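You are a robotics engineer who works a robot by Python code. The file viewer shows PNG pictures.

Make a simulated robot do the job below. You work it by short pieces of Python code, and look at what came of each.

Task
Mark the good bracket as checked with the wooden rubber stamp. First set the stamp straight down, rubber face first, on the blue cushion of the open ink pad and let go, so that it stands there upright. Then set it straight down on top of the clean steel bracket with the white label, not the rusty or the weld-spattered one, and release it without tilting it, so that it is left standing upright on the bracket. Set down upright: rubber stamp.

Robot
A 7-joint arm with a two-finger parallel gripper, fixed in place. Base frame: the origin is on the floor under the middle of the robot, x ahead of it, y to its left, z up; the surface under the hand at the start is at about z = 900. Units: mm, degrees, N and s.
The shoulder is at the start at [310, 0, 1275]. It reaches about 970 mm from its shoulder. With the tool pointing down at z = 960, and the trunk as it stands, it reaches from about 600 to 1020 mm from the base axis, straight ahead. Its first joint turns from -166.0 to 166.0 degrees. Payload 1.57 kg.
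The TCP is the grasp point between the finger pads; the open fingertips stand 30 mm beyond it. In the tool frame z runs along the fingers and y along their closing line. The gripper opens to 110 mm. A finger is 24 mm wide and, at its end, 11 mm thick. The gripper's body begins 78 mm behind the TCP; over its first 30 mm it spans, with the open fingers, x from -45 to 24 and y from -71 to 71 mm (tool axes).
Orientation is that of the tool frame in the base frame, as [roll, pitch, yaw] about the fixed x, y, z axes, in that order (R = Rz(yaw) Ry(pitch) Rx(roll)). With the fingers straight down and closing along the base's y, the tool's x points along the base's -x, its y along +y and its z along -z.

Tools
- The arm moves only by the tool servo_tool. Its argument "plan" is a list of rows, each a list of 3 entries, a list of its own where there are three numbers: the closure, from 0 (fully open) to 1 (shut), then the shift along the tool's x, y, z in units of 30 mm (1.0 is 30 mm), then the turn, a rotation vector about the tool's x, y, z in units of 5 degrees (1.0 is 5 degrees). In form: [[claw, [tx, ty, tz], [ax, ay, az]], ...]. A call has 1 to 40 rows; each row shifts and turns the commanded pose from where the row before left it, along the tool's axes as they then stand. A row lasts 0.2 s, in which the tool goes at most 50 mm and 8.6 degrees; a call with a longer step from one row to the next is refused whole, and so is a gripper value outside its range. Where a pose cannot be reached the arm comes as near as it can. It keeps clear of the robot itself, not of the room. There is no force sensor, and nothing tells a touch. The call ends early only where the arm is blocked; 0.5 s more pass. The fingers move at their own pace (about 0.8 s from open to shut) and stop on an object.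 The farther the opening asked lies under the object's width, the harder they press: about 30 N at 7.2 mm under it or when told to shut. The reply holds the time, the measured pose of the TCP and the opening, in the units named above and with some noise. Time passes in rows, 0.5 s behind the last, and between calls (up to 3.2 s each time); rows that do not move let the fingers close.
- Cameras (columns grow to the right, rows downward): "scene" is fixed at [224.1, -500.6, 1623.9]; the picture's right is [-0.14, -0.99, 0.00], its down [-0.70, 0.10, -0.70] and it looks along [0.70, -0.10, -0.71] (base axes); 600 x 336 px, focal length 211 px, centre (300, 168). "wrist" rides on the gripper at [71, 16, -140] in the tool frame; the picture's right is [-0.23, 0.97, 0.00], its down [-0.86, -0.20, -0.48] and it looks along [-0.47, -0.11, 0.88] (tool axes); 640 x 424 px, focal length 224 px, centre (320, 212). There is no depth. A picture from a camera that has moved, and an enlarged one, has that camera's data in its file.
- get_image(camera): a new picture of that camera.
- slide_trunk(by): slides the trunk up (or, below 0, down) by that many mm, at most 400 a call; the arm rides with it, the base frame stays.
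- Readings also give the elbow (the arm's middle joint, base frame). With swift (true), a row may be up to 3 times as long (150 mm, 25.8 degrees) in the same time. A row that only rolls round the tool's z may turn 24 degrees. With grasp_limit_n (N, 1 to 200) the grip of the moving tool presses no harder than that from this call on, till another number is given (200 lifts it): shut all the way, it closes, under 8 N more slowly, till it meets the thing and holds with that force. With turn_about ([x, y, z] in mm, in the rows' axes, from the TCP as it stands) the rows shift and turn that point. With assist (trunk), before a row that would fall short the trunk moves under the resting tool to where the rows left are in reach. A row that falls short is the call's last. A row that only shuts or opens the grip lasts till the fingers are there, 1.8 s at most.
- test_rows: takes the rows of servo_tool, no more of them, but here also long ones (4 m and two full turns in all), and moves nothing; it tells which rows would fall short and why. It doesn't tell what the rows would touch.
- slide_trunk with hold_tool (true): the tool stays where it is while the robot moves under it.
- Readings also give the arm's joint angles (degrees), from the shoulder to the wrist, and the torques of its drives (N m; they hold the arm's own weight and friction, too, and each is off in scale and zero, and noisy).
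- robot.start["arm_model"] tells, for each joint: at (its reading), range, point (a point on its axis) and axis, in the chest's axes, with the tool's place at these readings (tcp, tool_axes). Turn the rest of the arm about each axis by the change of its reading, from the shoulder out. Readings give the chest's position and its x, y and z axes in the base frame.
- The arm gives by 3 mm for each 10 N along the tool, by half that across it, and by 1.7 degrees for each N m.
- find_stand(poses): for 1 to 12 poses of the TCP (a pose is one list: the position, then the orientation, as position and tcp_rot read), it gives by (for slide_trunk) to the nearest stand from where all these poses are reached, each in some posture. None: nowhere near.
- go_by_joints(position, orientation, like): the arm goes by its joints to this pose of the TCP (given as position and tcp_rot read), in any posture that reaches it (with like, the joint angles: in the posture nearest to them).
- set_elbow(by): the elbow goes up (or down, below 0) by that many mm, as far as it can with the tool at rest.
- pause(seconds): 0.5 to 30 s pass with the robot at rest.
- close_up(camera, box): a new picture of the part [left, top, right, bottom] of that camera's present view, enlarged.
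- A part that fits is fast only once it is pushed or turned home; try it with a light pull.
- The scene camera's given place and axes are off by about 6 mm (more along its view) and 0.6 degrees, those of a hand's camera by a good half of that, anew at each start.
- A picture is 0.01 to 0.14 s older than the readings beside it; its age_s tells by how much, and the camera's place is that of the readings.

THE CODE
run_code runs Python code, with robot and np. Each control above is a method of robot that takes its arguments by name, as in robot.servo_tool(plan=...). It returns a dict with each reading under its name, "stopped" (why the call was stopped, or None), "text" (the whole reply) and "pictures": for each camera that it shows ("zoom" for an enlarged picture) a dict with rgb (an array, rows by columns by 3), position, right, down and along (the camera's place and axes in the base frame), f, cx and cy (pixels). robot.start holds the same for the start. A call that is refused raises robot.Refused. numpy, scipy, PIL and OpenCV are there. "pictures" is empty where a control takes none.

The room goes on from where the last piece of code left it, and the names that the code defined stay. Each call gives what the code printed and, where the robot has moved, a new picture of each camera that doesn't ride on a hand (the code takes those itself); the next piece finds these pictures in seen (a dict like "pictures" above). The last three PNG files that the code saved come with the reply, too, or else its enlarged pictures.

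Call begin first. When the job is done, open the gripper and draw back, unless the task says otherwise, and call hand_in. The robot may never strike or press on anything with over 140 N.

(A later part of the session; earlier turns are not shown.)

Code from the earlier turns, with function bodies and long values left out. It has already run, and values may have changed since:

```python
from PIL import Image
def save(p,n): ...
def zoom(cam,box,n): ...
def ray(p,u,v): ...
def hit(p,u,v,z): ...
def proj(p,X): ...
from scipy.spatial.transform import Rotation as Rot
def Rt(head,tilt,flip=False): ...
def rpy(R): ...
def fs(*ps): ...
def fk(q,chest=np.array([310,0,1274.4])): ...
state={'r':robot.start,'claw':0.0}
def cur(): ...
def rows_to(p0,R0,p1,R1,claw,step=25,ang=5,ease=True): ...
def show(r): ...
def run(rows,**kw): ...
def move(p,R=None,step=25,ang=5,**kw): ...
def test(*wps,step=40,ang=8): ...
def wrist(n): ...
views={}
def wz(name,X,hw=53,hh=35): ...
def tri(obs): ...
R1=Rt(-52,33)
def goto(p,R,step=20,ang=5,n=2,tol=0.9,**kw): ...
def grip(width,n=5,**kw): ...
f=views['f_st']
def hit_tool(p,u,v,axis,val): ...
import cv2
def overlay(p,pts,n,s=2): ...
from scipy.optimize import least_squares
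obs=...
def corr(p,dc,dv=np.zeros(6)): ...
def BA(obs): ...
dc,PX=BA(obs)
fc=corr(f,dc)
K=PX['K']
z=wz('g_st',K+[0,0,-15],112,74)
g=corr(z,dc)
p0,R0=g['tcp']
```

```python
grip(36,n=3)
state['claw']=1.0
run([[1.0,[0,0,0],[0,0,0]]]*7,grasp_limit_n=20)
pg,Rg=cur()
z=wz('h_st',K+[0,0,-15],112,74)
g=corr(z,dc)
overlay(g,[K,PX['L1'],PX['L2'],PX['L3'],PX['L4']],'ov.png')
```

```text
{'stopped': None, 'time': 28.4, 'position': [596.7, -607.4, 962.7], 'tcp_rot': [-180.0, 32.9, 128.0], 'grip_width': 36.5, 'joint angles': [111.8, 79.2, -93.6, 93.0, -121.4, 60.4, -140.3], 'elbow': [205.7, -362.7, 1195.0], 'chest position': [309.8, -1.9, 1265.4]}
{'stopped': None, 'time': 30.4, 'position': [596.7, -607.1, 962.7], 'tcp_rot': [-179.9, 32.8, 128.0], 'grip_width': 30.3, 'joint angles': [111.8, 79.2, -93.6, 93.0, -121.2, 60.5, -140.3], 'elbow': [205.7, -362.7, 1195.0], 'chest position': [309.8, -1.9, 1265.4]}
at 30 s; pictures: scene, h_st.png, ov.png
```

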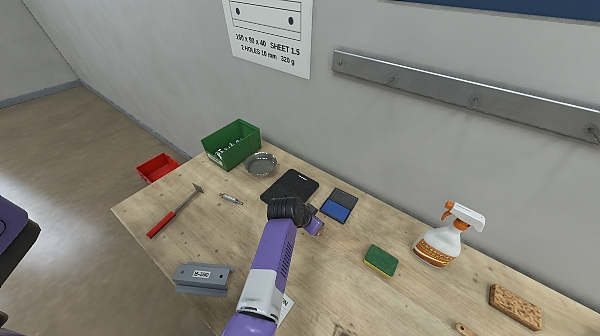

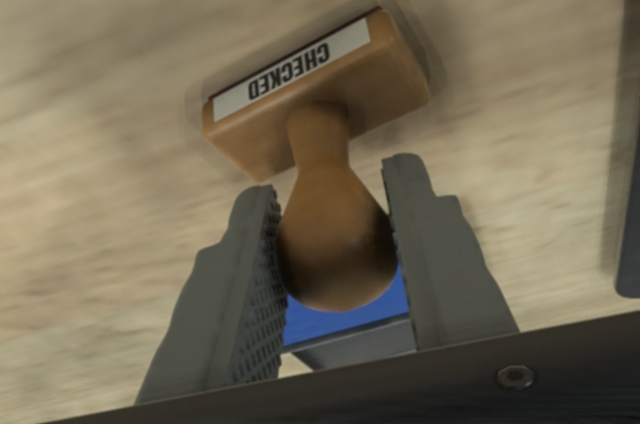

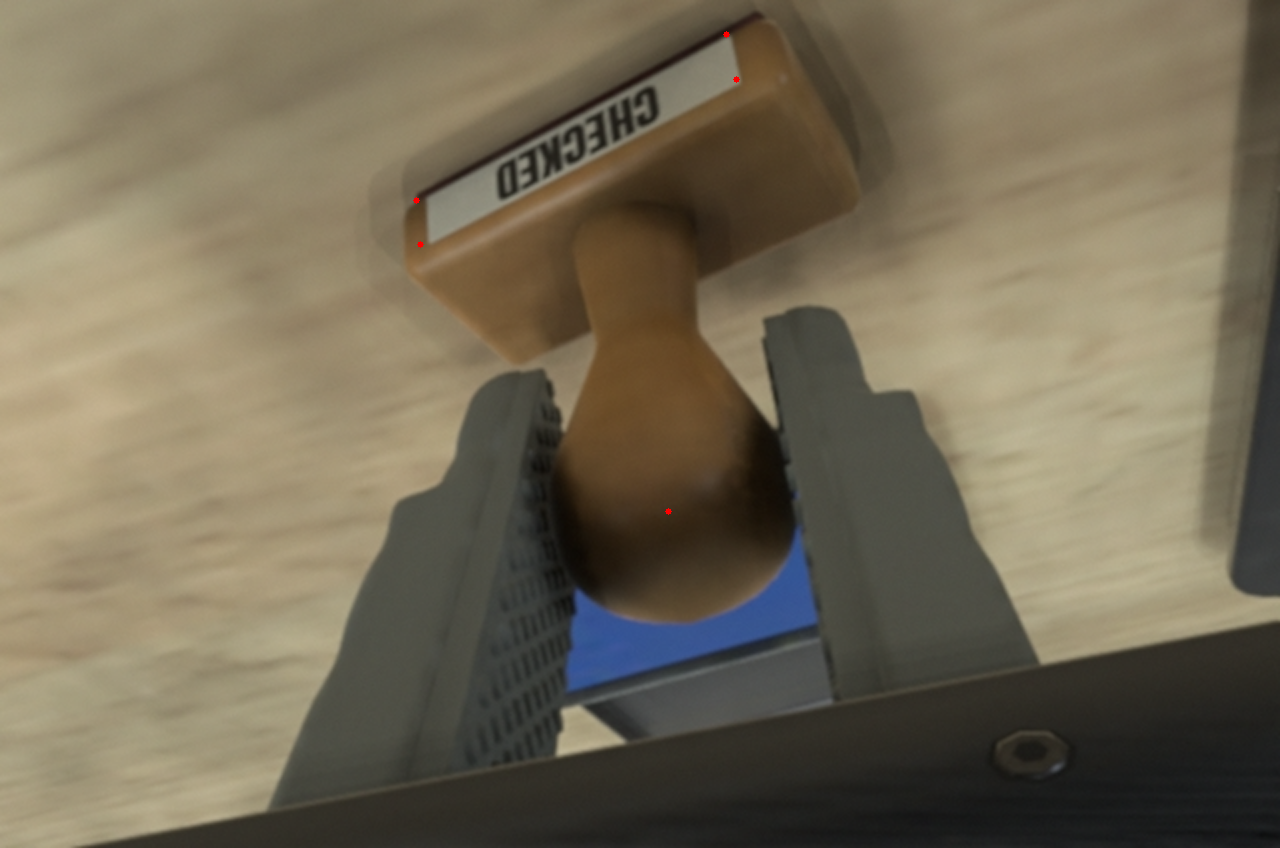

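```python
BOX=None
def wbox(name,box):
    z=zoom('wrist',box,name+'.png'); z['tcp']=cur(); views[name]=z; return z
h=views['h_st']
s=h['f']/224.3
l=round(320-h['cx']/s);t=round(212-h['cy']/s);print(l,t,s)
BOX=[l,t,l+224,t+148]
move(pg+[0,0,45],R1,step=10)
z=wbox('i_st',BOX);print(z['cx'],z['cy'],h['cx'],h['cy'])
zp=wz('i_pad',[664,-706,911],75,50)
zs=zoom('scene',[290,180,390,236+10],'z1.png')
```

```text
205 115 2.857779759251003
{'stopped': None, 'time': 32.4, 'position': [597.1, -607.3, 1007.1], 'tcp_rot': [-179.9, 32.8, 128.0], 'grip_width': 30.3, 'joint angles': [111.9, 82.9, -90.3, 94.5, -117.1, 63.8, -140.8], 'elbow': [205.2, -365.5, 1220.1], 'chest position': [309.8, -0.5, 1261.8]}
328.6 277.7 328.6 277.7
at 32 s; pictures: scene, i_st.png, i_pad.png, z1.png
```

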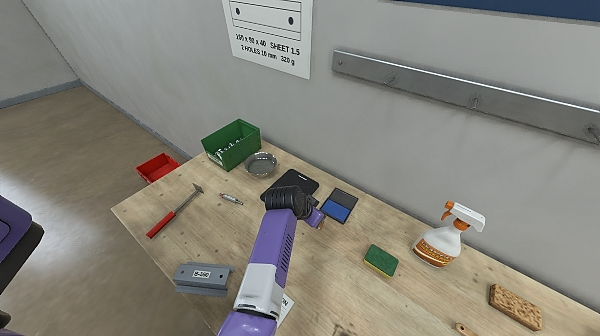

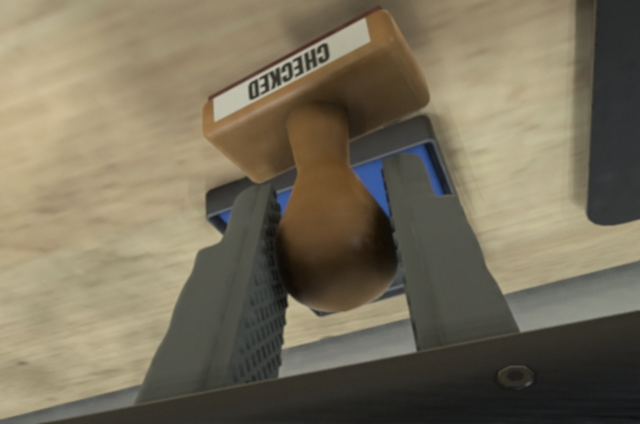

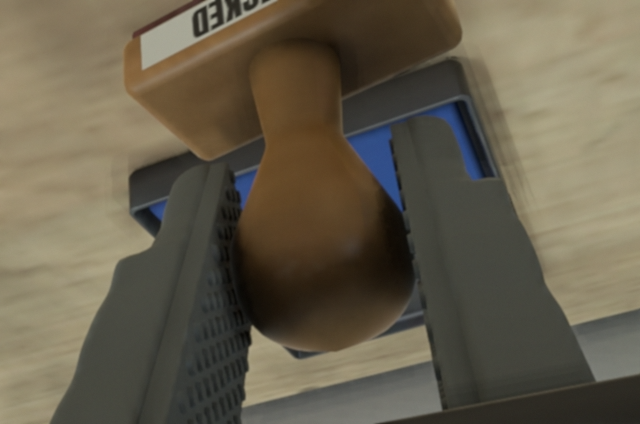

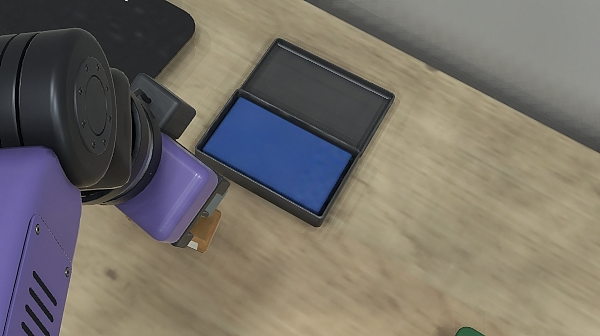

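```python
R2=Rt(-59,33)
PC=np.array([664.5,-706,911])
test(([645,-680,1070],R2),([664.5,-706,1070],R2),([664.5,-706,1020],R2))
r=move([664.5,-706,1070],R2,step=20)
z=wz('j_pad',PC,75,50)
r=move([664.5,-706,1030],R2,step=15)
z=wz('k_pad',PC,90,60)
```

```text
6 every row is in reach
{'stopped': None, 'time': 35.3, 'position': [664.2, -704.2, 1069.6], 'tcp_rot': [-179.9, 33.4, 121.3], 'grip_width': 30.3, 'joint angles': [93.5, 88.9, -85.8, 62.8, -109.7, 64.1, -148.7], 'elbow': [322.5, -381.2, 1259.3], 'chest position': [309.9, -0.7, 1261.8]}
{'stopped': None, 'time': 36.8, 'position': [663.9, -708.4, 1032.6], 'tcp_rot': [179.9, 33.0, 121.0], 'grip_width': 30.3, 'joint angles': [93.0, 86.1, -87.4, 61.2, -110.8, 61.3, -149.0], 'elbow': [327.3, -383.4, 1239.2], 'chest position': [309.9, -0.7, 1261.8]}
at 37 s; pictures: scene, j_pad.png, k_pad.png
```

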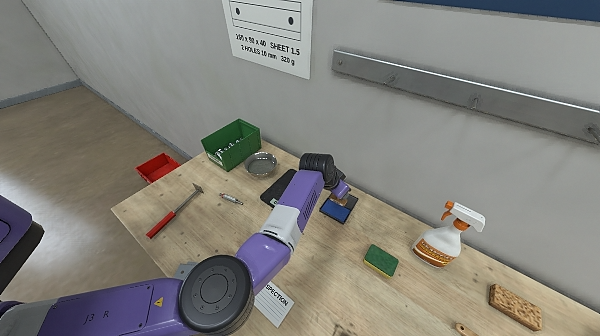

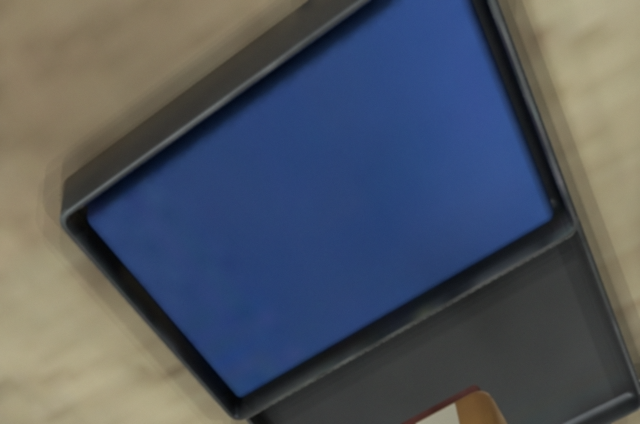

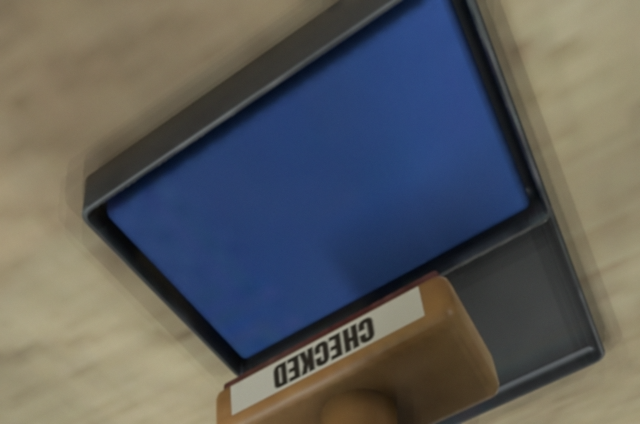

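```python
obs2=dict(obs)
obs2['K']=[('c_st',335.5,297),('d_st',328,282),('e_st',335.5,288)]
obs2['L1']=obs['L1']+[('g_st',210,96)]
obs2['L2']=obs['L2']+[('g_st',212,119)]
obs2['L3']=obs['L3']+[('g_st',363.5,14)]
obs2['L4']=obs['L4']+[('g_st',368,38)]
del obs2['P1']
obs2['P2']=[('j_pad',86,218),('k_pad',106,211)]
del obs2['P2']
obs2['P3']=obs['P3']+[('j_pad',241,399),('k_pad',246,360),('g_st',281,345)]
obs2['P4']=[('f_st',458,286),('j_pad',553,217),('k_pad',529,206)]
obs2['rimA']=[('a_pad',96,218),('a_st',476,326),('b_st',481,310),('j_pad',64,222),('k_pad',86,214),('i_pad',133,212)]
obs2['rimB']=[('a_pad',473,35),('c_st',544,312),('f_st',434,212),('i_pad',466,97),('e_st',622,234)]
dc2,PX2=BA(obs2)
for k,v in PX2.items(): print(k,v.round(1))
zc=(PX2['P3'][2]+PX2['P4'][2])/2
j=corr(views['j_pad'],dc2);k=corr(views['k_pad'],dc2)
print([hit(j,*uv,zc).round(1) for uv in [(86,218),(241,399),(553,217),(64,222)]])
print([hit(k,*uv,zc).round(1) for uv in [(106,211),(246,360),(529,206)]])
# foot of the case and foot of the stamp
print('case foot',tri([(corr(views[n],dc2),u,v) for n,u,v in [('a_pad',90,180),('b_st',471,263),('j_pad',64,182),('k_pad',85,179),('i_pad',130,174)]]))
print('rubber corner',tri([(corr(views[n],dc2),u,v) for n,u,v in [('b_st2',87,165),('g_st',206,95),('f_st',205,83),('c_st',189,150),('d_st',181,118)]]))
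```

```text
cost 20.053695683971767 dc [-0.86 -1.72 -1.66  0.17  0.13  0.01]
K [ 597.  -607.7  959.9]
L1 [ 570.2 -619.5  905.2]
L2 [ 570.5 -619.4  913.7]
L3 [ 598.6 -578.9  904.8]
L4 [ 598.5 -578.9  913.4]
spot [ 645.7 -660.2  898.5]
P3 [ 654.6 -764.3  911. ]
P4 [ 719.5 -690.4  911.4]
rimA [ 603.3 -723.9  913.2]
rimB [ 672.4 -641.8  915.4]
[array([ 608.5, -724.5,  911.2]), array([ 655.1, -766. ,  911.2]), array([ 720.4, -691.9,  911.2]), array([ 603.6, -726.9,  911.2])]
[array([ 607.3, -721.9,  911.2]), array([ 653.6, -763.5,  911.2]), array([ 718.2, -689.9,  911.2])]
case foot (array([ 602.54915069, -722.30733778,  900.46346987]), [[0.6, -0.4], [-0.6, -1.9], [-1.5, -5.2], [3.9, 4.0], [-2.4, 2.0]])
rubber corner (array([ 570.34678016, -623.07314682,  900.64735277]), [[0.8, -5.0], [-0.8, -0.3], [0.1, -2.3], [-0.5, 5.5], [0.5, 2.0]])
at 37 s; pictures: none, as the robot has not moved
```

```python
T=np.array([663.5,-706.3,973.5])
goto(T+[0,0,28],R2,step=10,n=1)
move(T+[0,0,5],R2,step=6)
z=wbox('l_st',[BOX[0],BOX[1]-20,BOX[2],BOX[3]-20])
zs=zoom('scene',[290,180,390,236],'z1.png')
```

```text
{'stopped': None, 'time': 38.5, 'position': [663.9, -704.6, 999.6], 'tcp_rot': [179.9, 33.0, 121.0], 'grip_width': 30.3, 'joint angles': [93.1, 83.8, -89.0, 61.3, -112.6, 59.0, -148.0], 'elbow': [326.6, -381.3, 1223.7], 'chest position': [309.9, -0.7, 1261.8]}
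{'stopped': None, 'time': 39.1, 'position': [663.5, -707.5, 1002.7], 'tcp_rot': [179.8, 32.8, 120.6], 'grip_width': 30.3, 'joint angles': [92.9, 84.0, -88.9, 60.8, -112.4, 59.2, -147.9], 'elbow': [329.4, -380.3, 1223.6], 'chest position': [309.9, -0.7, 1261.8]}
{'stopped': None, 'time': 41.0, 'position': [662.6, -706.7, 978.6], 'tcp_rot': [-179.8, 33.0, 121.2], 'grip_width': 30.3, 'joint angles': [93.0, 82.3, -90.2, 60.7, -113.9, 57.1, -147.6], 'elbow': [329.1, -380.2, 1211.8], 'chest position': [309.9, -0.7, 1261.8]}
at 41 s; pictures: scene, l_st.png, z1.png
```

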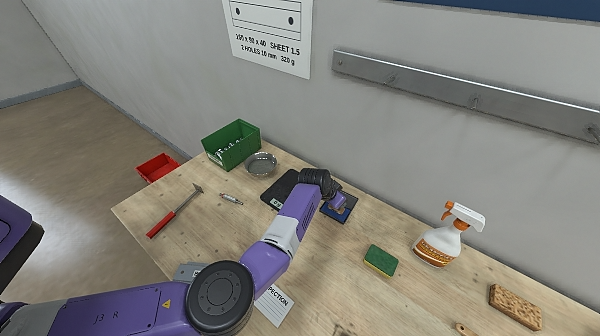

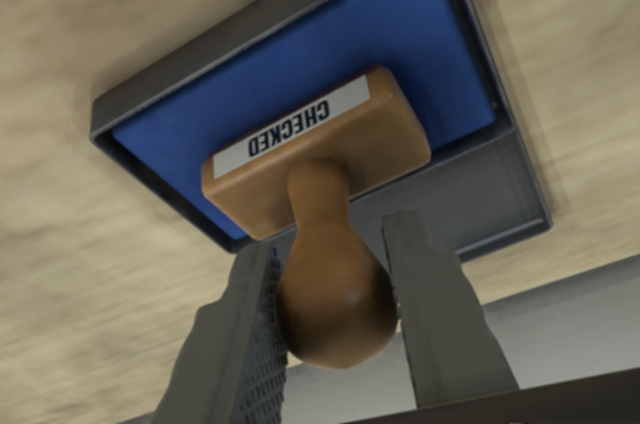

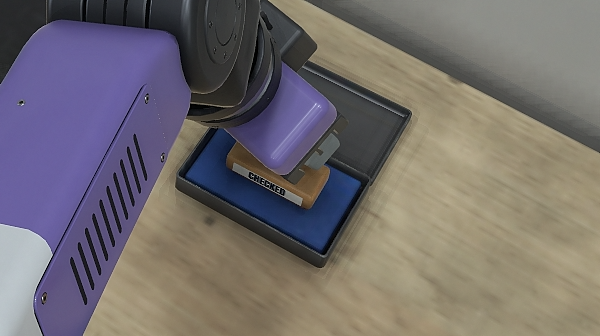

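```python
def nudge(d,n=2):
    p0,R0=cur()
    return run([[state['claw'],[float(x) for x in R0.T@np.array(d,float)/30/n],[0,0,0]]]*n+[[state['claw'],[0,0,0],[0,0,0]]])
B2=[BOX[0],BOX[1]-20,BOX[2],BOX[3]-20]
def gray(z): return cv2.cvtColor(np.ascontiguousarray(z['rgb']),cv2.COLOR_RGB2GRAY).astype(np.float32)
def track(a,b,box,m=25):
    A=gray(a);Bm=gray(b);l,t,r_,bt=box
    l0=max(l-m,0);t0=max(t-m,0)
    res=cv2.matchTemplate(Bm[t0:bt+m,l0:r_+m],A[t:bt,l:r_],cv2.TM_CCOEFF_NORMED)
    y,x=np.unravel_index(res.argmax(),res.shape)
    def sub(v,i): 
        return 0 if i==0 or i==len(v)-1 else 0.5*(v[i-1]-v[i+1])/(v[i-1]-2*v[i]+v[i+1])
    return round(float(x+sub(res[y],x)+l0-l),1),round(float(y+sub(res[:,x],y)+t0-t),1)
ref=views['l_st']
print(state['r']['joint torques'])
for i,dz in enumerate([2.5,2,1.5]):
    r=nudge([0,0,-dz]);z=wbox('m%d'%i,B2)
    print(r['joint torques'],'stamp',track(ref,z,[240,100,335,160]),'pad',track(ref,z,[80,90,150,160]))
```

```text
[-0.26, 26.23, 8.47, 1.2, -0.31, -0.5, 0.04]
{'stopped': None, 'time': 41.7, 'position': [663.2, -705.7, 976.0], 'tcp_rot': [-179.8, 33.0, 121.2], 'grip_width': 30.3, 'joint angles': [92.9, 82.1, -90.2, 60.6, -113.9, 56.9, -147.6], 'elbow': [328.1, -380.2, 1211.2], 'chest position': [309.9, -0.7, 1261.8]}
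[-0.14, 26.09, 8.55, 1.55, -0.28, -0.52, 0.04] stamp (0.0, 0.0) pad (-1.0, 6.2)
{'stopped': None, 'time': 42.4, 'position': [663.3, -705.8, 975.8], 'tcp_rot': [180.0, 33.2, 121.3], 'grip_width': 30.3, 'joint angles': [93.0, 82.0, -90.2, 60.6, -114.0, 56.7, -147.6], 'elbow': [328.3, -380.6, 1212.5], 'chest position': [309.8, -0.6, 1261.9]}
[-0.34, 23.43, 6.91, 1.17, 0.05, 0.12, 0.03] stamp (-0.3, -0.4) pad (-1.6, 6.3)
{'stopped': None, 'time': 43.1, 'position': [663.3, -705.6, 975.8], 'tcp_rot': [-179.9, 33.3, 121.3], 'grip_width': 30.3, 'joint angles': [93.0, 82.0, -90.3, 60.6, -114.1, 56.7, -147.4], 'elbow': [328.3, -380.6, 1212.5], 'chest position': [309.7, -0.5, 1262.0]}
[-1.78, 21.11, 5.6, 2.2, 0.57, 0.25, 0.1] stamp (-0.0, -0.5) pad (-1.7, 6.6)
at 43 s; pictures: scene, m0.png, m1.png, m2.png
```

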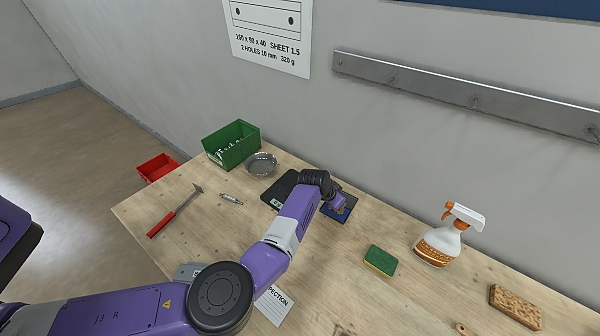

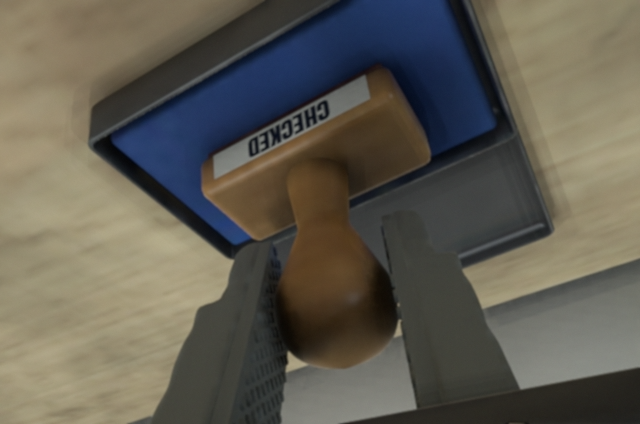

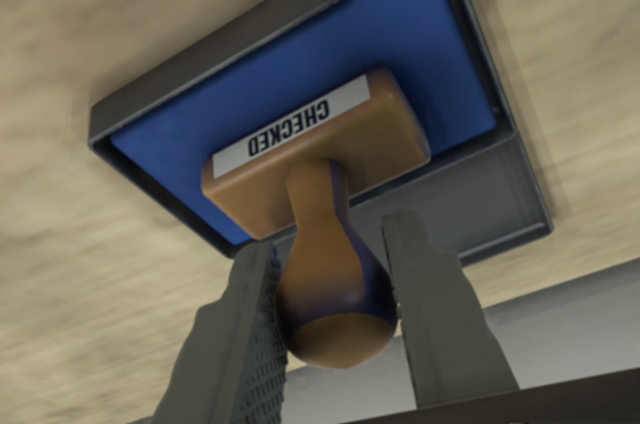

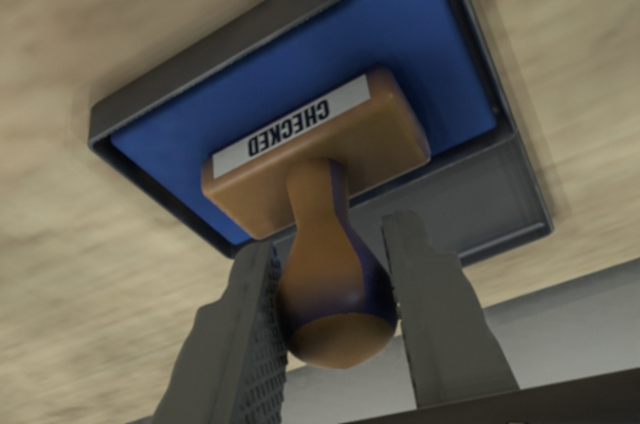

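```python
r=nudge([0,0,2.7]);print(r['joint torques'])
ppad,Rpad=cur()
grip(40,n=4)
grip(70,n=4)
z=wbox('n_st',B2)
print('stamp',track(ref,z,[240,100,335,160]),'pad',track(ref,z,[80,90,150,160]))
p0,R0=cur()
move(p0-70*R2[:,2],R2,step=15)
r=robot.pause(seconds=2);state['r']=r
z=wz('o_st',[663.5,-706.5,940],96,64)
zs=zoom('scene',[290,180,390,236],'z1.png')
```

```text
{'stopped': None, 'time': 43.8, 'position': [663.2, -705.5, 975.9], 'tcp_rot': [-179.9, 33.1, 121.2], 'grip_width': 30.3, 'joint angles': [93.0, 82.1, -90.3, 60.6, -113.9, 56.8, -147.6], 'elbow': [328.3, -380.6, 1212.5], 'chest position': [309.9, -0.6, 1261.8]}
[-0.36, 24.62, 7.3, 1.34, -0.09, -0.09, 0.01]
{'stopped': None, 'time': 45.0, 'position': [663.6, -705.0, 976.0], 'tcp_rot': [-180.0, 33.1, 121.2], 'grip_width': 40.0, 'joint angles': [92.9, 82.1, -90.3, 60.4, -113.9, 56.8, -147.6], 'elbow': [330.0, -377.4, 1210.6], 'chest position': [309.9, -0.7, 1261.8]}
{'stopped': None, 'time': 46.4, 'position': [663.2, -704.9, 976.2], 'tcp_rot': [-180.0, 33.0, 121.2], 'grip_width': 70.3, 'joint angles': [92.9, 82.1, -90.3, 60.5, -113.8, 56.9, -147.7], 'elbow': [330.0, -377.4, 1210.6], 'chest position': [309.9, -0.7, 1261.8]}
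stamp (-0.2, 1.1) pad (-1.5, 8.8)
{'stopped': None, 'time': 48.5, 'position': [643.6, -673.8, 1035.4], 'tcp_rot': [-180.0, 33.0, 121.2], 'grip_width': 70.3, 'joint angles': [99.6, 85.9, -88.2, 74.7, -114.3, 63.6, -141.6], 'elbow': [283.1, -381.8, 1239.6], 'chest position': [310.5, -1.2, 1263.7]}
at 50 s; pictures: scene, n_st.png, o_st.png, z1.png
```

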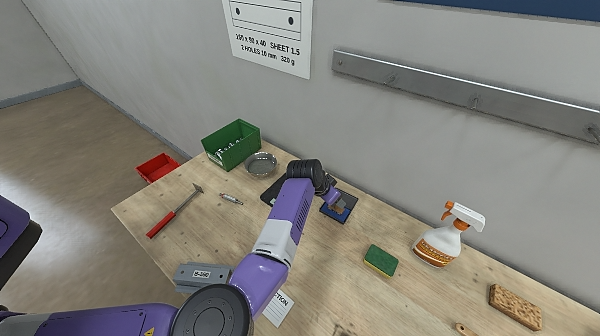

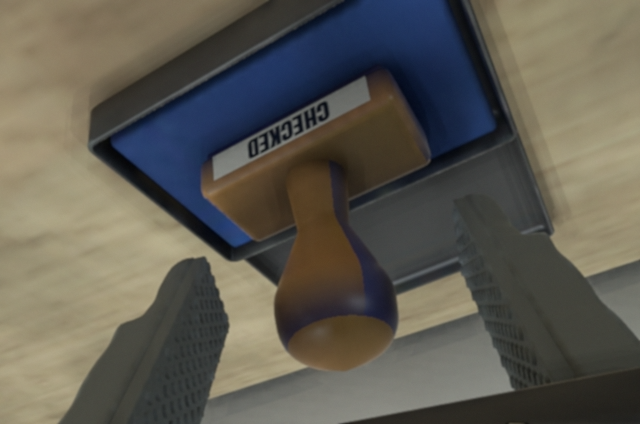

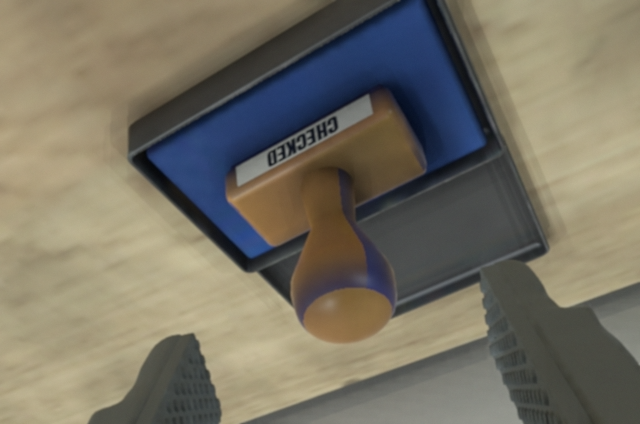

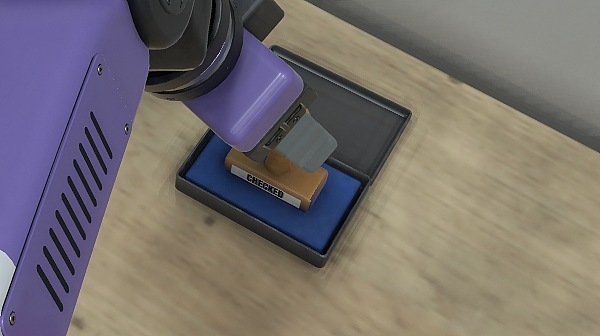

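```python
R3=Rt(-209,33)
WP=[([630,-640,1090],Rt(-65,33)),([600,-520,1100],Rt(-105,33)),([550,-370,1100],Rt(-160,33)),([495,-245,1100],R3)]
test(*WP,([485,-238,1003],R3))
move(*WP[0],step=25)
move(*WP[1],step=30,ang=6)
move(*WP[2],step=30,ang=6)
w6=wrist('w6.png')
z=wz('p_br',[485,-238,935],120,80)
```

```text
25 every row is in reach
{'stopped': None, 'time': 52.0, 'position': [630.0, -639.3, 1088.7], 'tcp_rot': [-180.0, 33.1, 114.8], 'grip_width': 70.3, 'joint angles': [102.6, 90.9, -86.8, 85.3, -114.9, 71.4, -128.5], 'elbow': [265.0, -380.9, 1273.6], 'chest position': [310.4, -1.2, 1263.7]}
{'stopped': None, 'time': 54.5, 'position': [601.9, -518.7, 1100.0], 'tcp_rot': [-180.0, 33.2, 74.9], 'grip_width': 70.3, 'joint angles': [98.0, 95.4, -90.8, 103.1, -116.3, 99.1, -71.9], 'elbow': [295.6, -383.4, 1311.4], 'chest position': [310.1, -1.6, 1276.3]}
{'stopped': None, 'time': 57.8, 'position': [548.6, -371.1, 1101.5], 'tcp_rot': [-179.8, 32.9, 20.2], 'grip_width': 70.3, 'joint angles': [90.4, 109.2, -101.7, 107.6, -78.5, 106.2, -7.1], 'elbow': [343.4, -360.9, 1392.8], 'chest position': [309.5, 0.1, 1272.5]}
at 58 s; pictures: scene, w6.png, p_br.png
```

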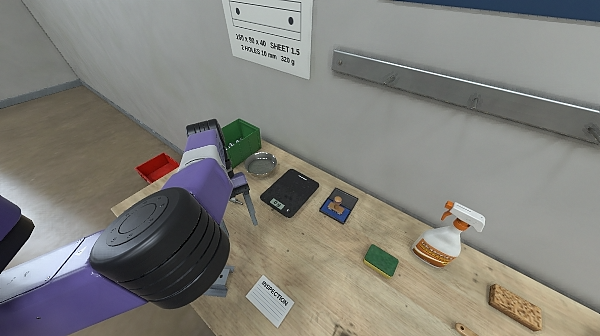

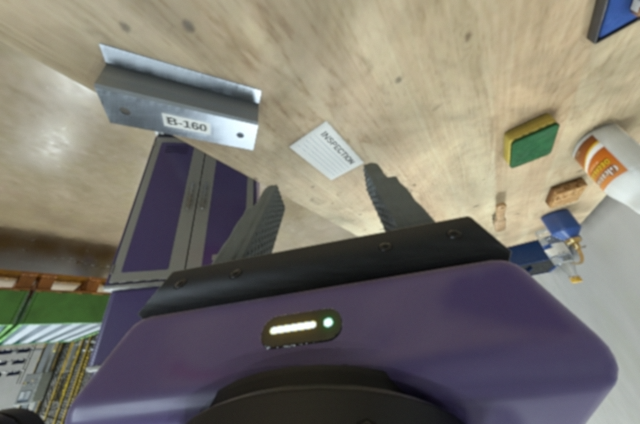

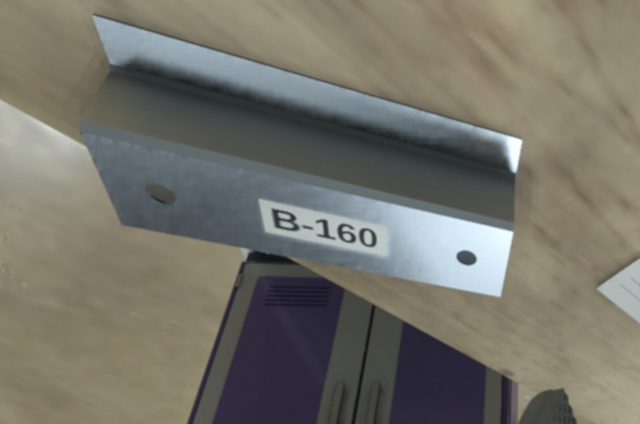

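```python
move(*WP[3],step=30,ang=6)
z=wz('q_br',[485,-238,935],135,90)
move([505,-250,1030],R3,step=20)
z=wz('r_br',[485,-238,935],165,110)
w7=wrist('w7.png')
```

```text
{'stopped': None, 'time': 60.7, 'position': [494.5, -244.4, 1099.4], 'tcp_rot': [-179.9, 33.3, -29.1], 'grip_width': 70.3, 'joint angles': [99.1, 111.1, -100.7, 118.9, -52.9, 95.6, 41.8], 'elbow': [290.8, -360.6, 1405.9], 'chest position': [309.4, 0.2, 1272.5]}
{'stopped': None, 'time': 62.5, 'position': [506.2, -250.5, 1029.4], 'tcp_rot': [179.7, 32.8, -29.0], 'grip_width': 70.3, 'joint angles': [95.5, 105.0, -108.0, 116.8, -60.9, 91.3, 42.4], 'elbow': [307.4, -370.3, 1360.3], 'chest position': [309.4, 0.2, 1272.5]}
at 62 s; pictures: scene, q_br.png, r_br.png, w7.png
```

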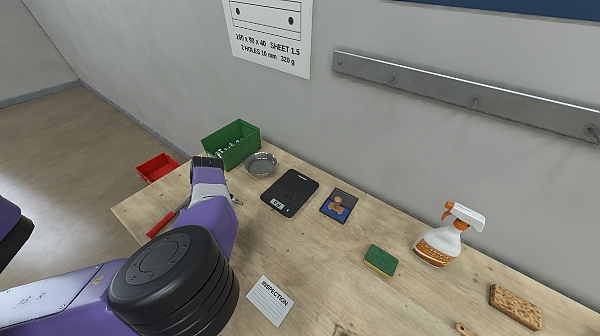

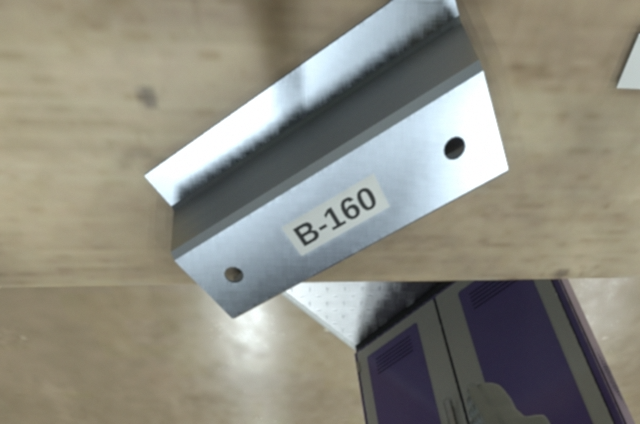

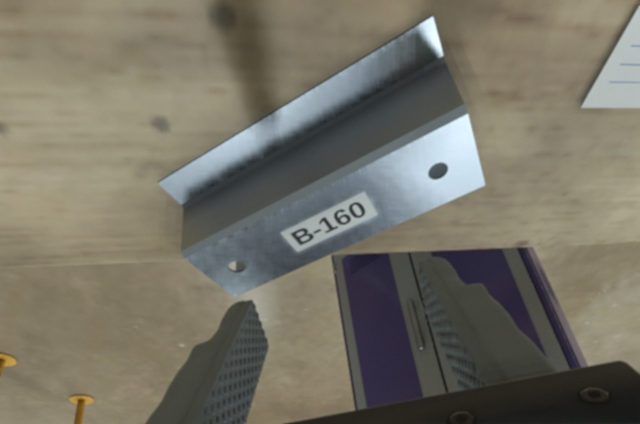

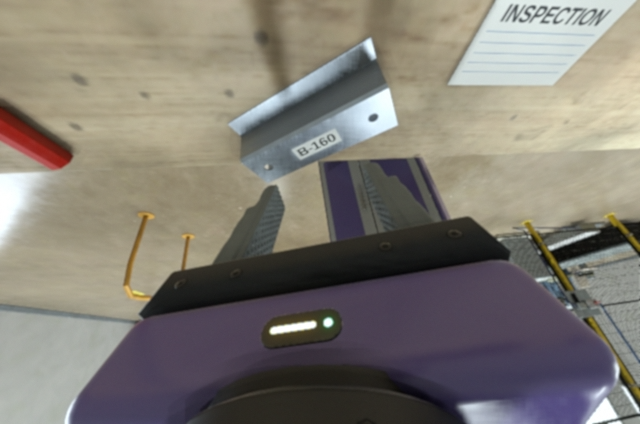

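```python
obs3=dict(obs2)
obs3.update({
'H1':[('p_br',161,193),('q_br',234,274.5),('r_br',236.5,266)],
'H2':[('p_br',466.5,257.5),('q_br',454.5,148),('r_br',438,171)],
'T1':[('p_br',122,224),('q_br',234,319),('r_br',236,298)],
'T2':[('p_br',500,297),('q_br',509,170),('r_br',485,184)],
'T3':[('p_br',513,232),('q_br',483,71),('r_br',468,113)],
'T4':[('p_br',81,131),('q_br',174,260),('r_br',184,256)],
'F1':[('p_br',93,14),('q_br',144,176),('r_br',159,182)],
'F2':[('p_br',522,139),('r_br',433,15)],
})
dc3,PX3=BA(obs3)
for k_,v in PX3.items(): print(k_,v.round(1))
BC=(PX3['H1']+PX3['H2'])/2;dd=PX3['H1']-PX3['H2']
print(BC,np.degrees(np.arctan2(dd[1],dd[0])),np.linalg.norm(dd),np.mean([PX3[t] for t in ['T1','T2','T3','T4']],0),np.linalg.norm(PX3['T1']-PX3['T4']))
```

```text
cost 24.379903540585268 dc [-0.92 -1.39 -2.04  0.22  0.19  0.05]
K [ 597.  -607.5  960. ]
L1 [ 570.2 -619.2  905.2]
L2 [ 570.4 -619.1  913.7]
L3 [ 598.6 -578.7  904.8]
L4 [ 598.5 -578.7  913.4]
spot [ 645.7 -660.   898.4]
P3 [ 654.4 -764.1  910.9]
P4 [ 719.5 -690.2  911.3]
rimA [ 603.1 -723.6  913.3]
rimB [ 672.4 -641.7  915.4]
H1 [ 490.7 -174.8  934.9]
H2 [ 462.1 -294.5  935.2]
T1 [ 471.4 -149.3  933. ]
T2 [ 434.  -308.1  933.2]
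T3 [ 478.6 -318.6  934.4]
T4 [ 517.2 -161.9  935.3]
F1 [ 538.9 -166.   894.9]
F2 [ 501.6 -324.   895.1]
[ 476.37348998 -234.66757428  935.02047   ] 76.56598076798024 123.03714853584609 [ 475.30612298 -234.45947766  933.97821972] 47.475444186804715
at 62 s; pictures: none, as the robot has not moved
```

```python
for n,uvs in dict(p_br=[(161,193),(466.5,257.5),(122,224),(500,297)],q_br=[(234,274.5),(454.5,148),(234,319),(509,170)],r_br=[(236.5,266),(438,171),(236,298),(485,184)]).items():
    cc=corr(views[n],dc3)
    for zz in (935,940):
        P=[hit(cc,*uv,zz) for uv in uvs]
        print(n,zz,((P[0]+P[1])/2).round(1),np.linalg.norm(P[0]-P[1]).round(1),np.linalg.norm(P[2]-P[3]).round(1))
move(*WP[3],step=25)
move(*WP[2],step=30,ang=6)
move(*WP[1],step=30,ang=6)
move(*WP[0],step=30,ang=6)
G=np.array([663.3,-705.5,975.8])
move(G-65*R2[:,2],R2,step=20)
z=wz('s_st',[663.5,-706.5,940],96,64)
K2=np.array([663.6,-706.0,973.0])
overlay(corr(z,dc),[K2],'ov.png')
```

```text
p_br 935 [ 475.7 -234.8  935. ] 123.0 161.6
p_br 940 [ 479.9 -236.9  940. ] 120.5 158.4
q_br 935 [ 476.  -235.3  935. ] 123.1 161.5
q_br 940 [ 478.7 -237.2  940. ] 120.6 158.2
r_br 935 [ 477.2 -234.2  935. ] 122.8 161.7
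r_br 940 [ 481.2 -236.9  940. ] 119.3 157.0
{'stopped': None, 'time': 64.0, 'position': [494.0, -245.8, 1100.9], 'tcp_rot': [-179.7, 32.8, -29.0], 'grip_width': 70.3, 'joint angles': [99.7, 111.6, -100.5, 119.5, -52.9, 95.0, 41.4], 'elbow': [287.4, -358.1, 1406.5], 'chest position': [309.3, 0.2, 1272.5]}
{'stopped': None, 'time': 66.8, 'position': [551.7, -369.3, 1099.6], 'tcp_rot': [-179.8, 33.3, 20.1], 'grip_width': 70.3, 'joint angles': [89.7, 109.3, -102.3, 107.3, -78.2, 106.2, -6.7], 'elbow': [350.7, -361.8, 1392.1], 'chest position': [309.5, 0.1, 1272.5]}
{'stopped': None, 'time': 69.9, 'position': [598.4, -521.7, 1101.5], 'tcp_rot': [-179.9, 32.9, 75.0], 'grip_width': 70.3, 'joint angles': [96.8, 109.3, -103.0, 103.0, -105.0, 84.9, -67.5], 'elbow': [302.1, -364.9, 1389.3], 'chest position': [310.3, -0.0, 1272.1]}
{'stopped': None, 'time': 72.3, 'position': [630.4, -637.8, 1088.1], 'tcp_rot': [179.7, 33.2, 114.9], 'grip_width': 70.3, 'joint angles': [101.9, 102.7, -102.2, 85.8, -104.0, 57.7, -123.2], 'elbow': [269.1, -373.7, 1350.1], 'chest position': [310.2, -0.2, 1272.1]}
{'stopped': None, 'time': 74.2, 'position': [646.5, -677.6, 1030.4], 'tcp_rot': [-179.5, 33.0, 121.3], 'grip_width': 70.3, 'joint angles': [97.4, 95.6, -104.6, 73.1, -102.9, 51.6, -137.0], 'elbow': [298.7, -382.6, 1298.8], 'chest position': [310.3, -0.2, 1272.1]}
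at 74 s; pictures: scene, s_st.png, ov.png
```

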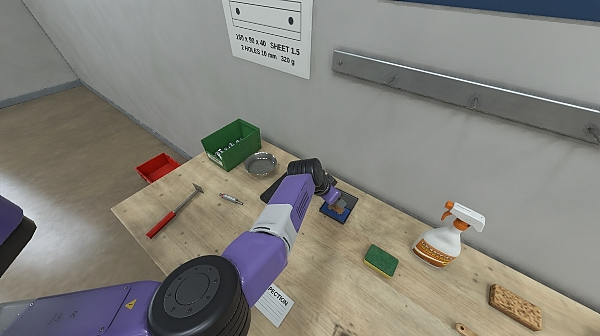

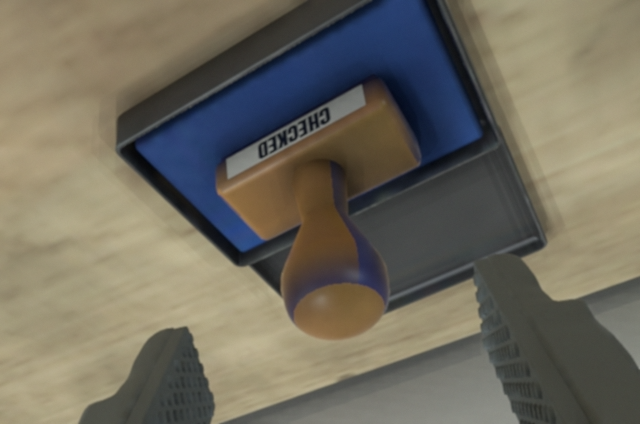

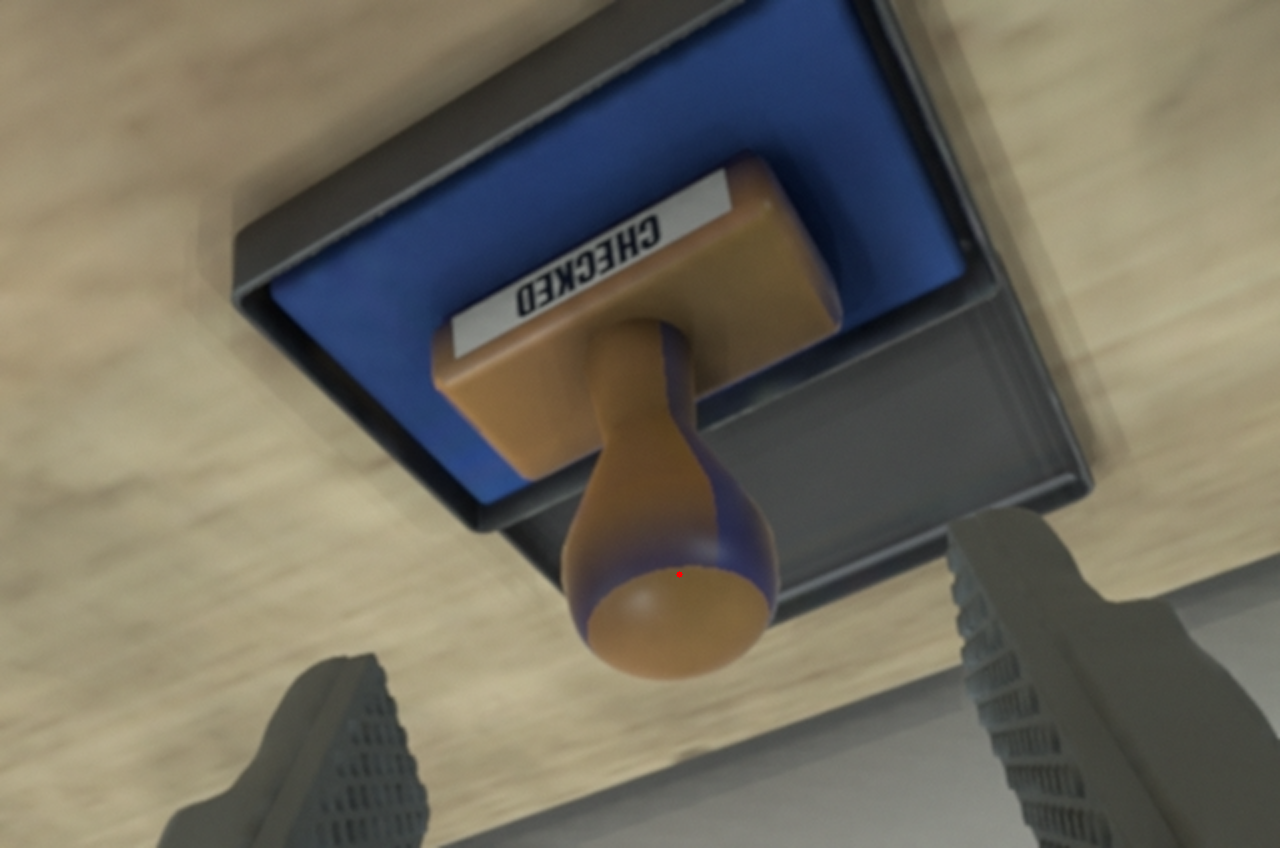

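```python
G2=G-1.0*R2[:,1]
move(G2-30*R2[:,2],R2,step=12)
move(G2,R2,step=8)
grip(44)
z=wbox('t_st',B2)
print('label',track(ref,z,[240,100,335,160]))
```

```text
{'stopped': None, 'time': 76.2, 'position': [652.6, -691.0, 1002.3], 'tcp_rot': [180.0, 33.1, 120.9], 'grip_width': 70.3, 'joint angles': [95.2, 92.6, -105.4, 67.8, -103.1, 49.3, -139.5], 'elbow': [312.7, -381.9, 1281.3], 'chest position': [310.3, -0.3, 1272.1]}
{'stopped': None, 'time': 78.1, 'position': [661.8, -706.7, 974.4], 'tcp_rot': [179.5, 32.7, 120.7], 'grip_width': 70.3, 'joint angles': [91.7, 89.2, -105.5, 59.7, -101.4, 47.7, -144.4], 'elbow': [335.0, -384.0, 1259.8], 'chest position': [310.3, -0.3, 1272.1]}
{'stopped': None, 'time': 80.3, 'position': [663.0, -705.8, 975.5], 'tcp_rot': [179.7, 32.6, 120.8], 'grip_width': 44.5, 'joint angles': [91.6, 89.3, -105.5, 59.8, -101.3, 47.9, -144.4], 'elbow': [338.4, -382.0, 1258.0], 'chest position': [310.3, -0.3, 1272.1]}
label (3.3, 3.2)
at 80 s; pictures: scene, t_st.png
```

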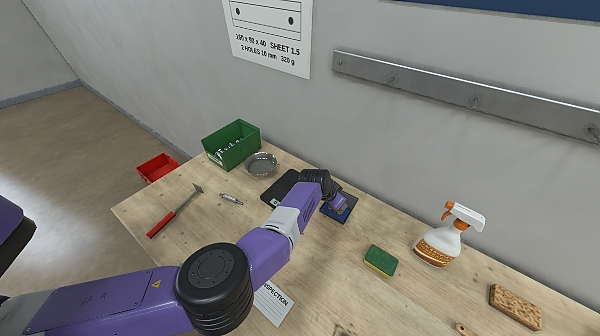

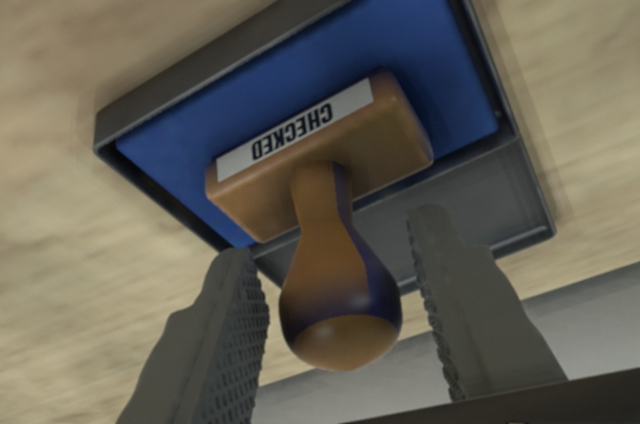

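```python
nudge(0.7*R2[:,1])
grip(36,n=3)
state['claw']=1.0
run([[1.0,[0,0,0],[0,0,0]]]*7,grasp_limit_n=20)
pg2,Rg2=cur()
z=wbox('u_st',B2);print('label',track(ref,z,[240,100,335,160]),'pad',track(ref,z,[80,90,150,160]))
move(pg2+[0,0,50],Rg2,step=10)
z2=wbox('v_st',B2);print('label',track(z,z2,[240,100,335,160]))
zs=zoom('scene',[290,180,390,236],'z1.png')
```

```text
{'stopped': None, 'time': 81.0, 'position': [661.8, -705.3, 975.7], 'tcp_rot': [179.7, 32.6, 120.8], 'grip_width': 44.5, 'joint angles': [91.5, 89.3, -105.5, 59.6, -101.3, 48.0, -144.5], 'elbow': [334.2, -383.0, 1258.3], 'chest position': [310.3, -0.3, 1272.1]}
{'stopped': None, 'time': 82.0, 'position': [662.8, -705.3, 975.4], 'tcp_rot': [179.3, 32.8, 120.5], 'grip_width': 36.2, 'joint angles': [91.7, 89.2, -105.4, 59.8, -101.3, 47.6, -144.4], 'elbow': [333.5, -384.0, 1257.9], 'chest position': [310.3, -0.3, 1272.1]}
{'stopped': None, 'time': 84.0, 'position': [663.0, -705.8, 975.5], 'tcp_rot': [179.6, 33.0, 120.7], 'grip_width': 30.3, 'joint angles': [91.7, 89.3, -105.6, 59.9, -101.7, 47.5, -144.0], 'elbow': [334.5, -383.9, 1256.6], 'chest position': [310.3, -0.3, 1272.1]}
label (-0.3, 4.1) pad (-2.2, 9.6)
{'stopped': None, 'time': 86.1, 'position': [662.3, -705.8, 1026.6], 'tcp_rot': [179.6, 33.0, 120.7], 'grip_width': 30.3, 'joint angles': [92.4, 93.3, -103.6, 61.8, -98.9, 50.9, -144.7], 'elbow': [332.8, -382.1, 1286.0], 'chest position': [310.3, -0.3, 1272.1]}
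label (-0.0, -0.1)
at 86 s; pictures: scene, u_st.png, v_st.png, z1.png
```

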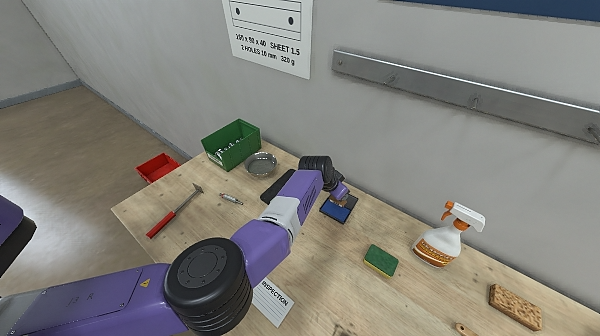

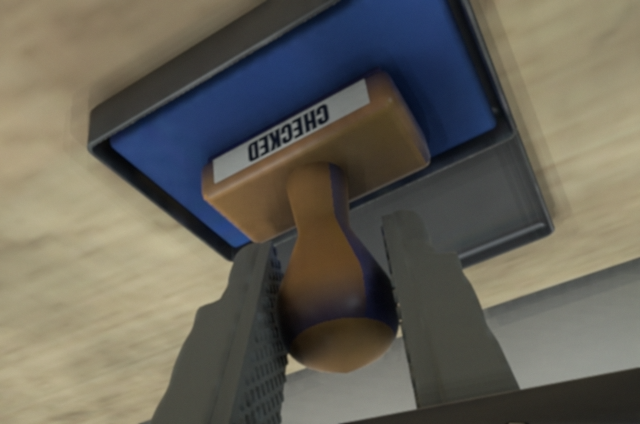

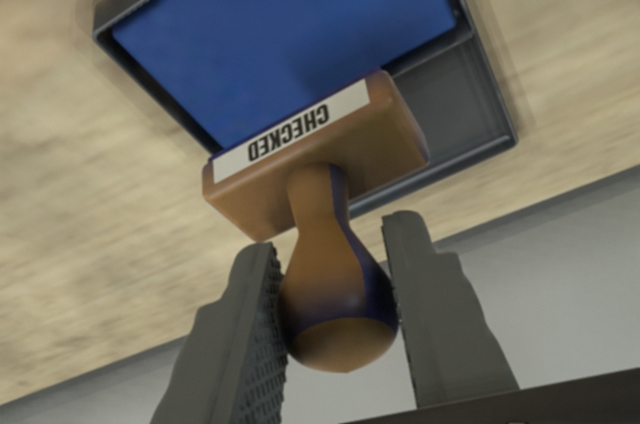

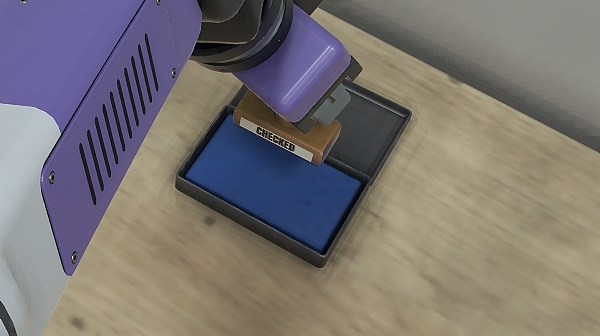

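```python
Rbase=Rot.from_euler('xyz',[179.6,32.9,120.7],degrees=True).as_matrix()
def Ry_(a): return Rot.from_euler('z',a,degrees=True).as_matrix()@Rbase
RB=Ry_(-152)
WP2=[([630,-640,1090],Ry_(-6)),([600,-520,1100],Ry_(-46)),([550,-370,1100],Ry_(-101)),([480,-236.5,1085],RB)]
test(*WP2,([480,-236.5,1000],RB))
for wp in WP2:
    r=move(*wp,step=25,ang=5)
    if r['stopped']: break
z3=wbox('w_st',B2);print('label',track(z2,z3,[240,100,335,160]))
z=wz('x_br',[480,-236.5,940],135,90)
```

```text
25 every row is in reach
{'stopped': None, 'time': 88.4, 'position': [631.5, -640.4, 1088.9], 'tcp_rot': [179.5, 32.9, 114.6], 'grip_width': 30.3, 'joint angles': [101.7, 102.1, -101.8, 84.9, -103.7, 58.1, -123.9], 'elbow': [270.4, -373.7, 1347.3], 'chest position': [309.4, -0.6, 1274.0]}
{'stopped': None, 'time': 91.1, 'position': [600.0, -519.6, 1101.0], 'tcp_rot': [180.0, 33.2, 75.0], 'grip_width': 30.3, 'joint angles': [96.5, 109.8, -103.8, 103.3, -104.8, 84.4, -66.8], 'elbow': [304.0, -363.3, 1394.7], 'chest position': [309.4, -0.4, 1274.0]}
{'stopped': None, 'time': 94.5, 'position': [549.8, -370.0, 1101.2], 'tcp_rot': [179.8, 32.4, 19.7], 'grip_width': 30.3, 'joint angles': [90.5, 109.8, -101.9, 107.8, -78.1, 105.5, -6.8], 'elbow': [345.4, -361.1, 1393.9], 'chest position': [310.0, -1.2, 1271.7]}
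{'stopped': None, 'time': 97.7, 'position': [476.7, -236.3, 1083.1], 'tcp_rot': [179.5, 33.1, -31.3], 'grip_width': 30.3, 'joint angles': [101.6, 110.4, -101.5, 122.7, -54.5, 93.2, 44.4], 'elbow': [274.9, -358.7, 1395.7], 'chest position': [310.7, -0.7, 1270.3]}
label (-25.0, -25.0)
at 98 s; pictures: scene, w_st.png, x_br.png
```

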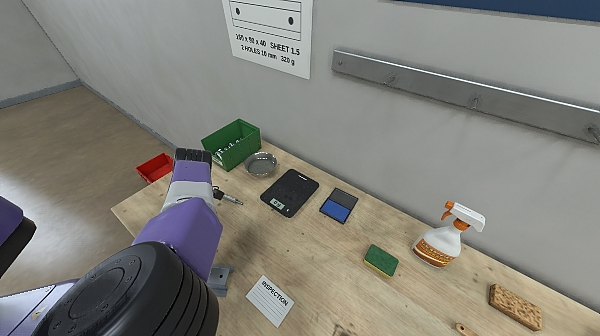

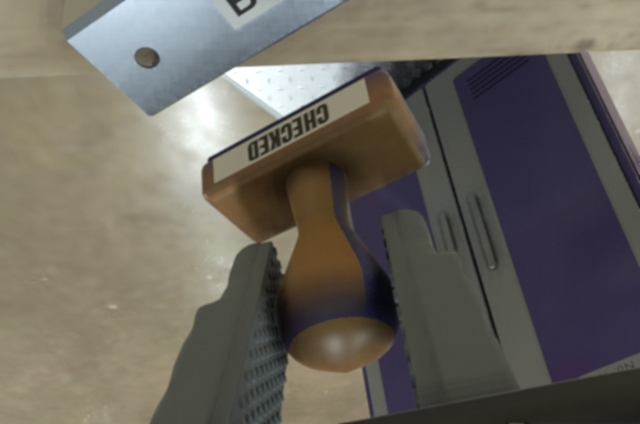

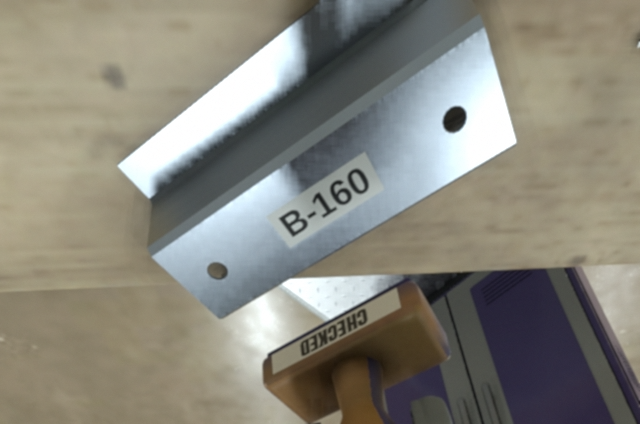

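```python
move([479.5,-236.5,1050],RB,step=12)
move([479.5,-236.5,1025],RB,step=8)
z=wz('y_br',[480,-236.5,945],150,100)
cc=corr(views['x_br'],dc3)
for zz in (935,940):
    P=[hit(cc,*uv,zz) for uv in [(217.5,270.5),(454.5,119),(221,319),(516,144)]]
    print(zz,((P[0]+P[1])/2).round(1),np.linalg.norm(P[0]-P[1]).round(1),np.linalg.norm(P[2]-P[3]).round(1))
```

```text
{'stopped': None, 'time': 99.2, 'position': [482.9, -237.9, 1050.1], 'tcp_rot': [179.5, 33.1, -31.3], 'grip_width': 30.3, 'joint angles': [99.7, 107.5, -105.3, 122.1, -58.3, 91.1, 45.2], 'elbow': [284.2, -366.6, 1378.1], 'chest position': [310.7, -0.7, 1270.3]}
{'stopped': None, 'time': 100.9, 'position': [476.8, -235.2, 1025.0], 'tcp_rot': [179.7, 32.6, -31.0], 'grip_width': 30.3, 'joint angles': [99.7, 105.4, -107.9, 122.8, -61.5, 89.1, 45.6], 'elbow': [282.6, -371.6, 1362.4], 'chest position': [310.6, -0.7, 1270.3]}
935 [ 477.7 -234.3  935. ] 123.2 161.0
940 [ 480.1 -236.2  940. ] 120.5 157.5
at 101 s; pictures: scene, y_br.png
```

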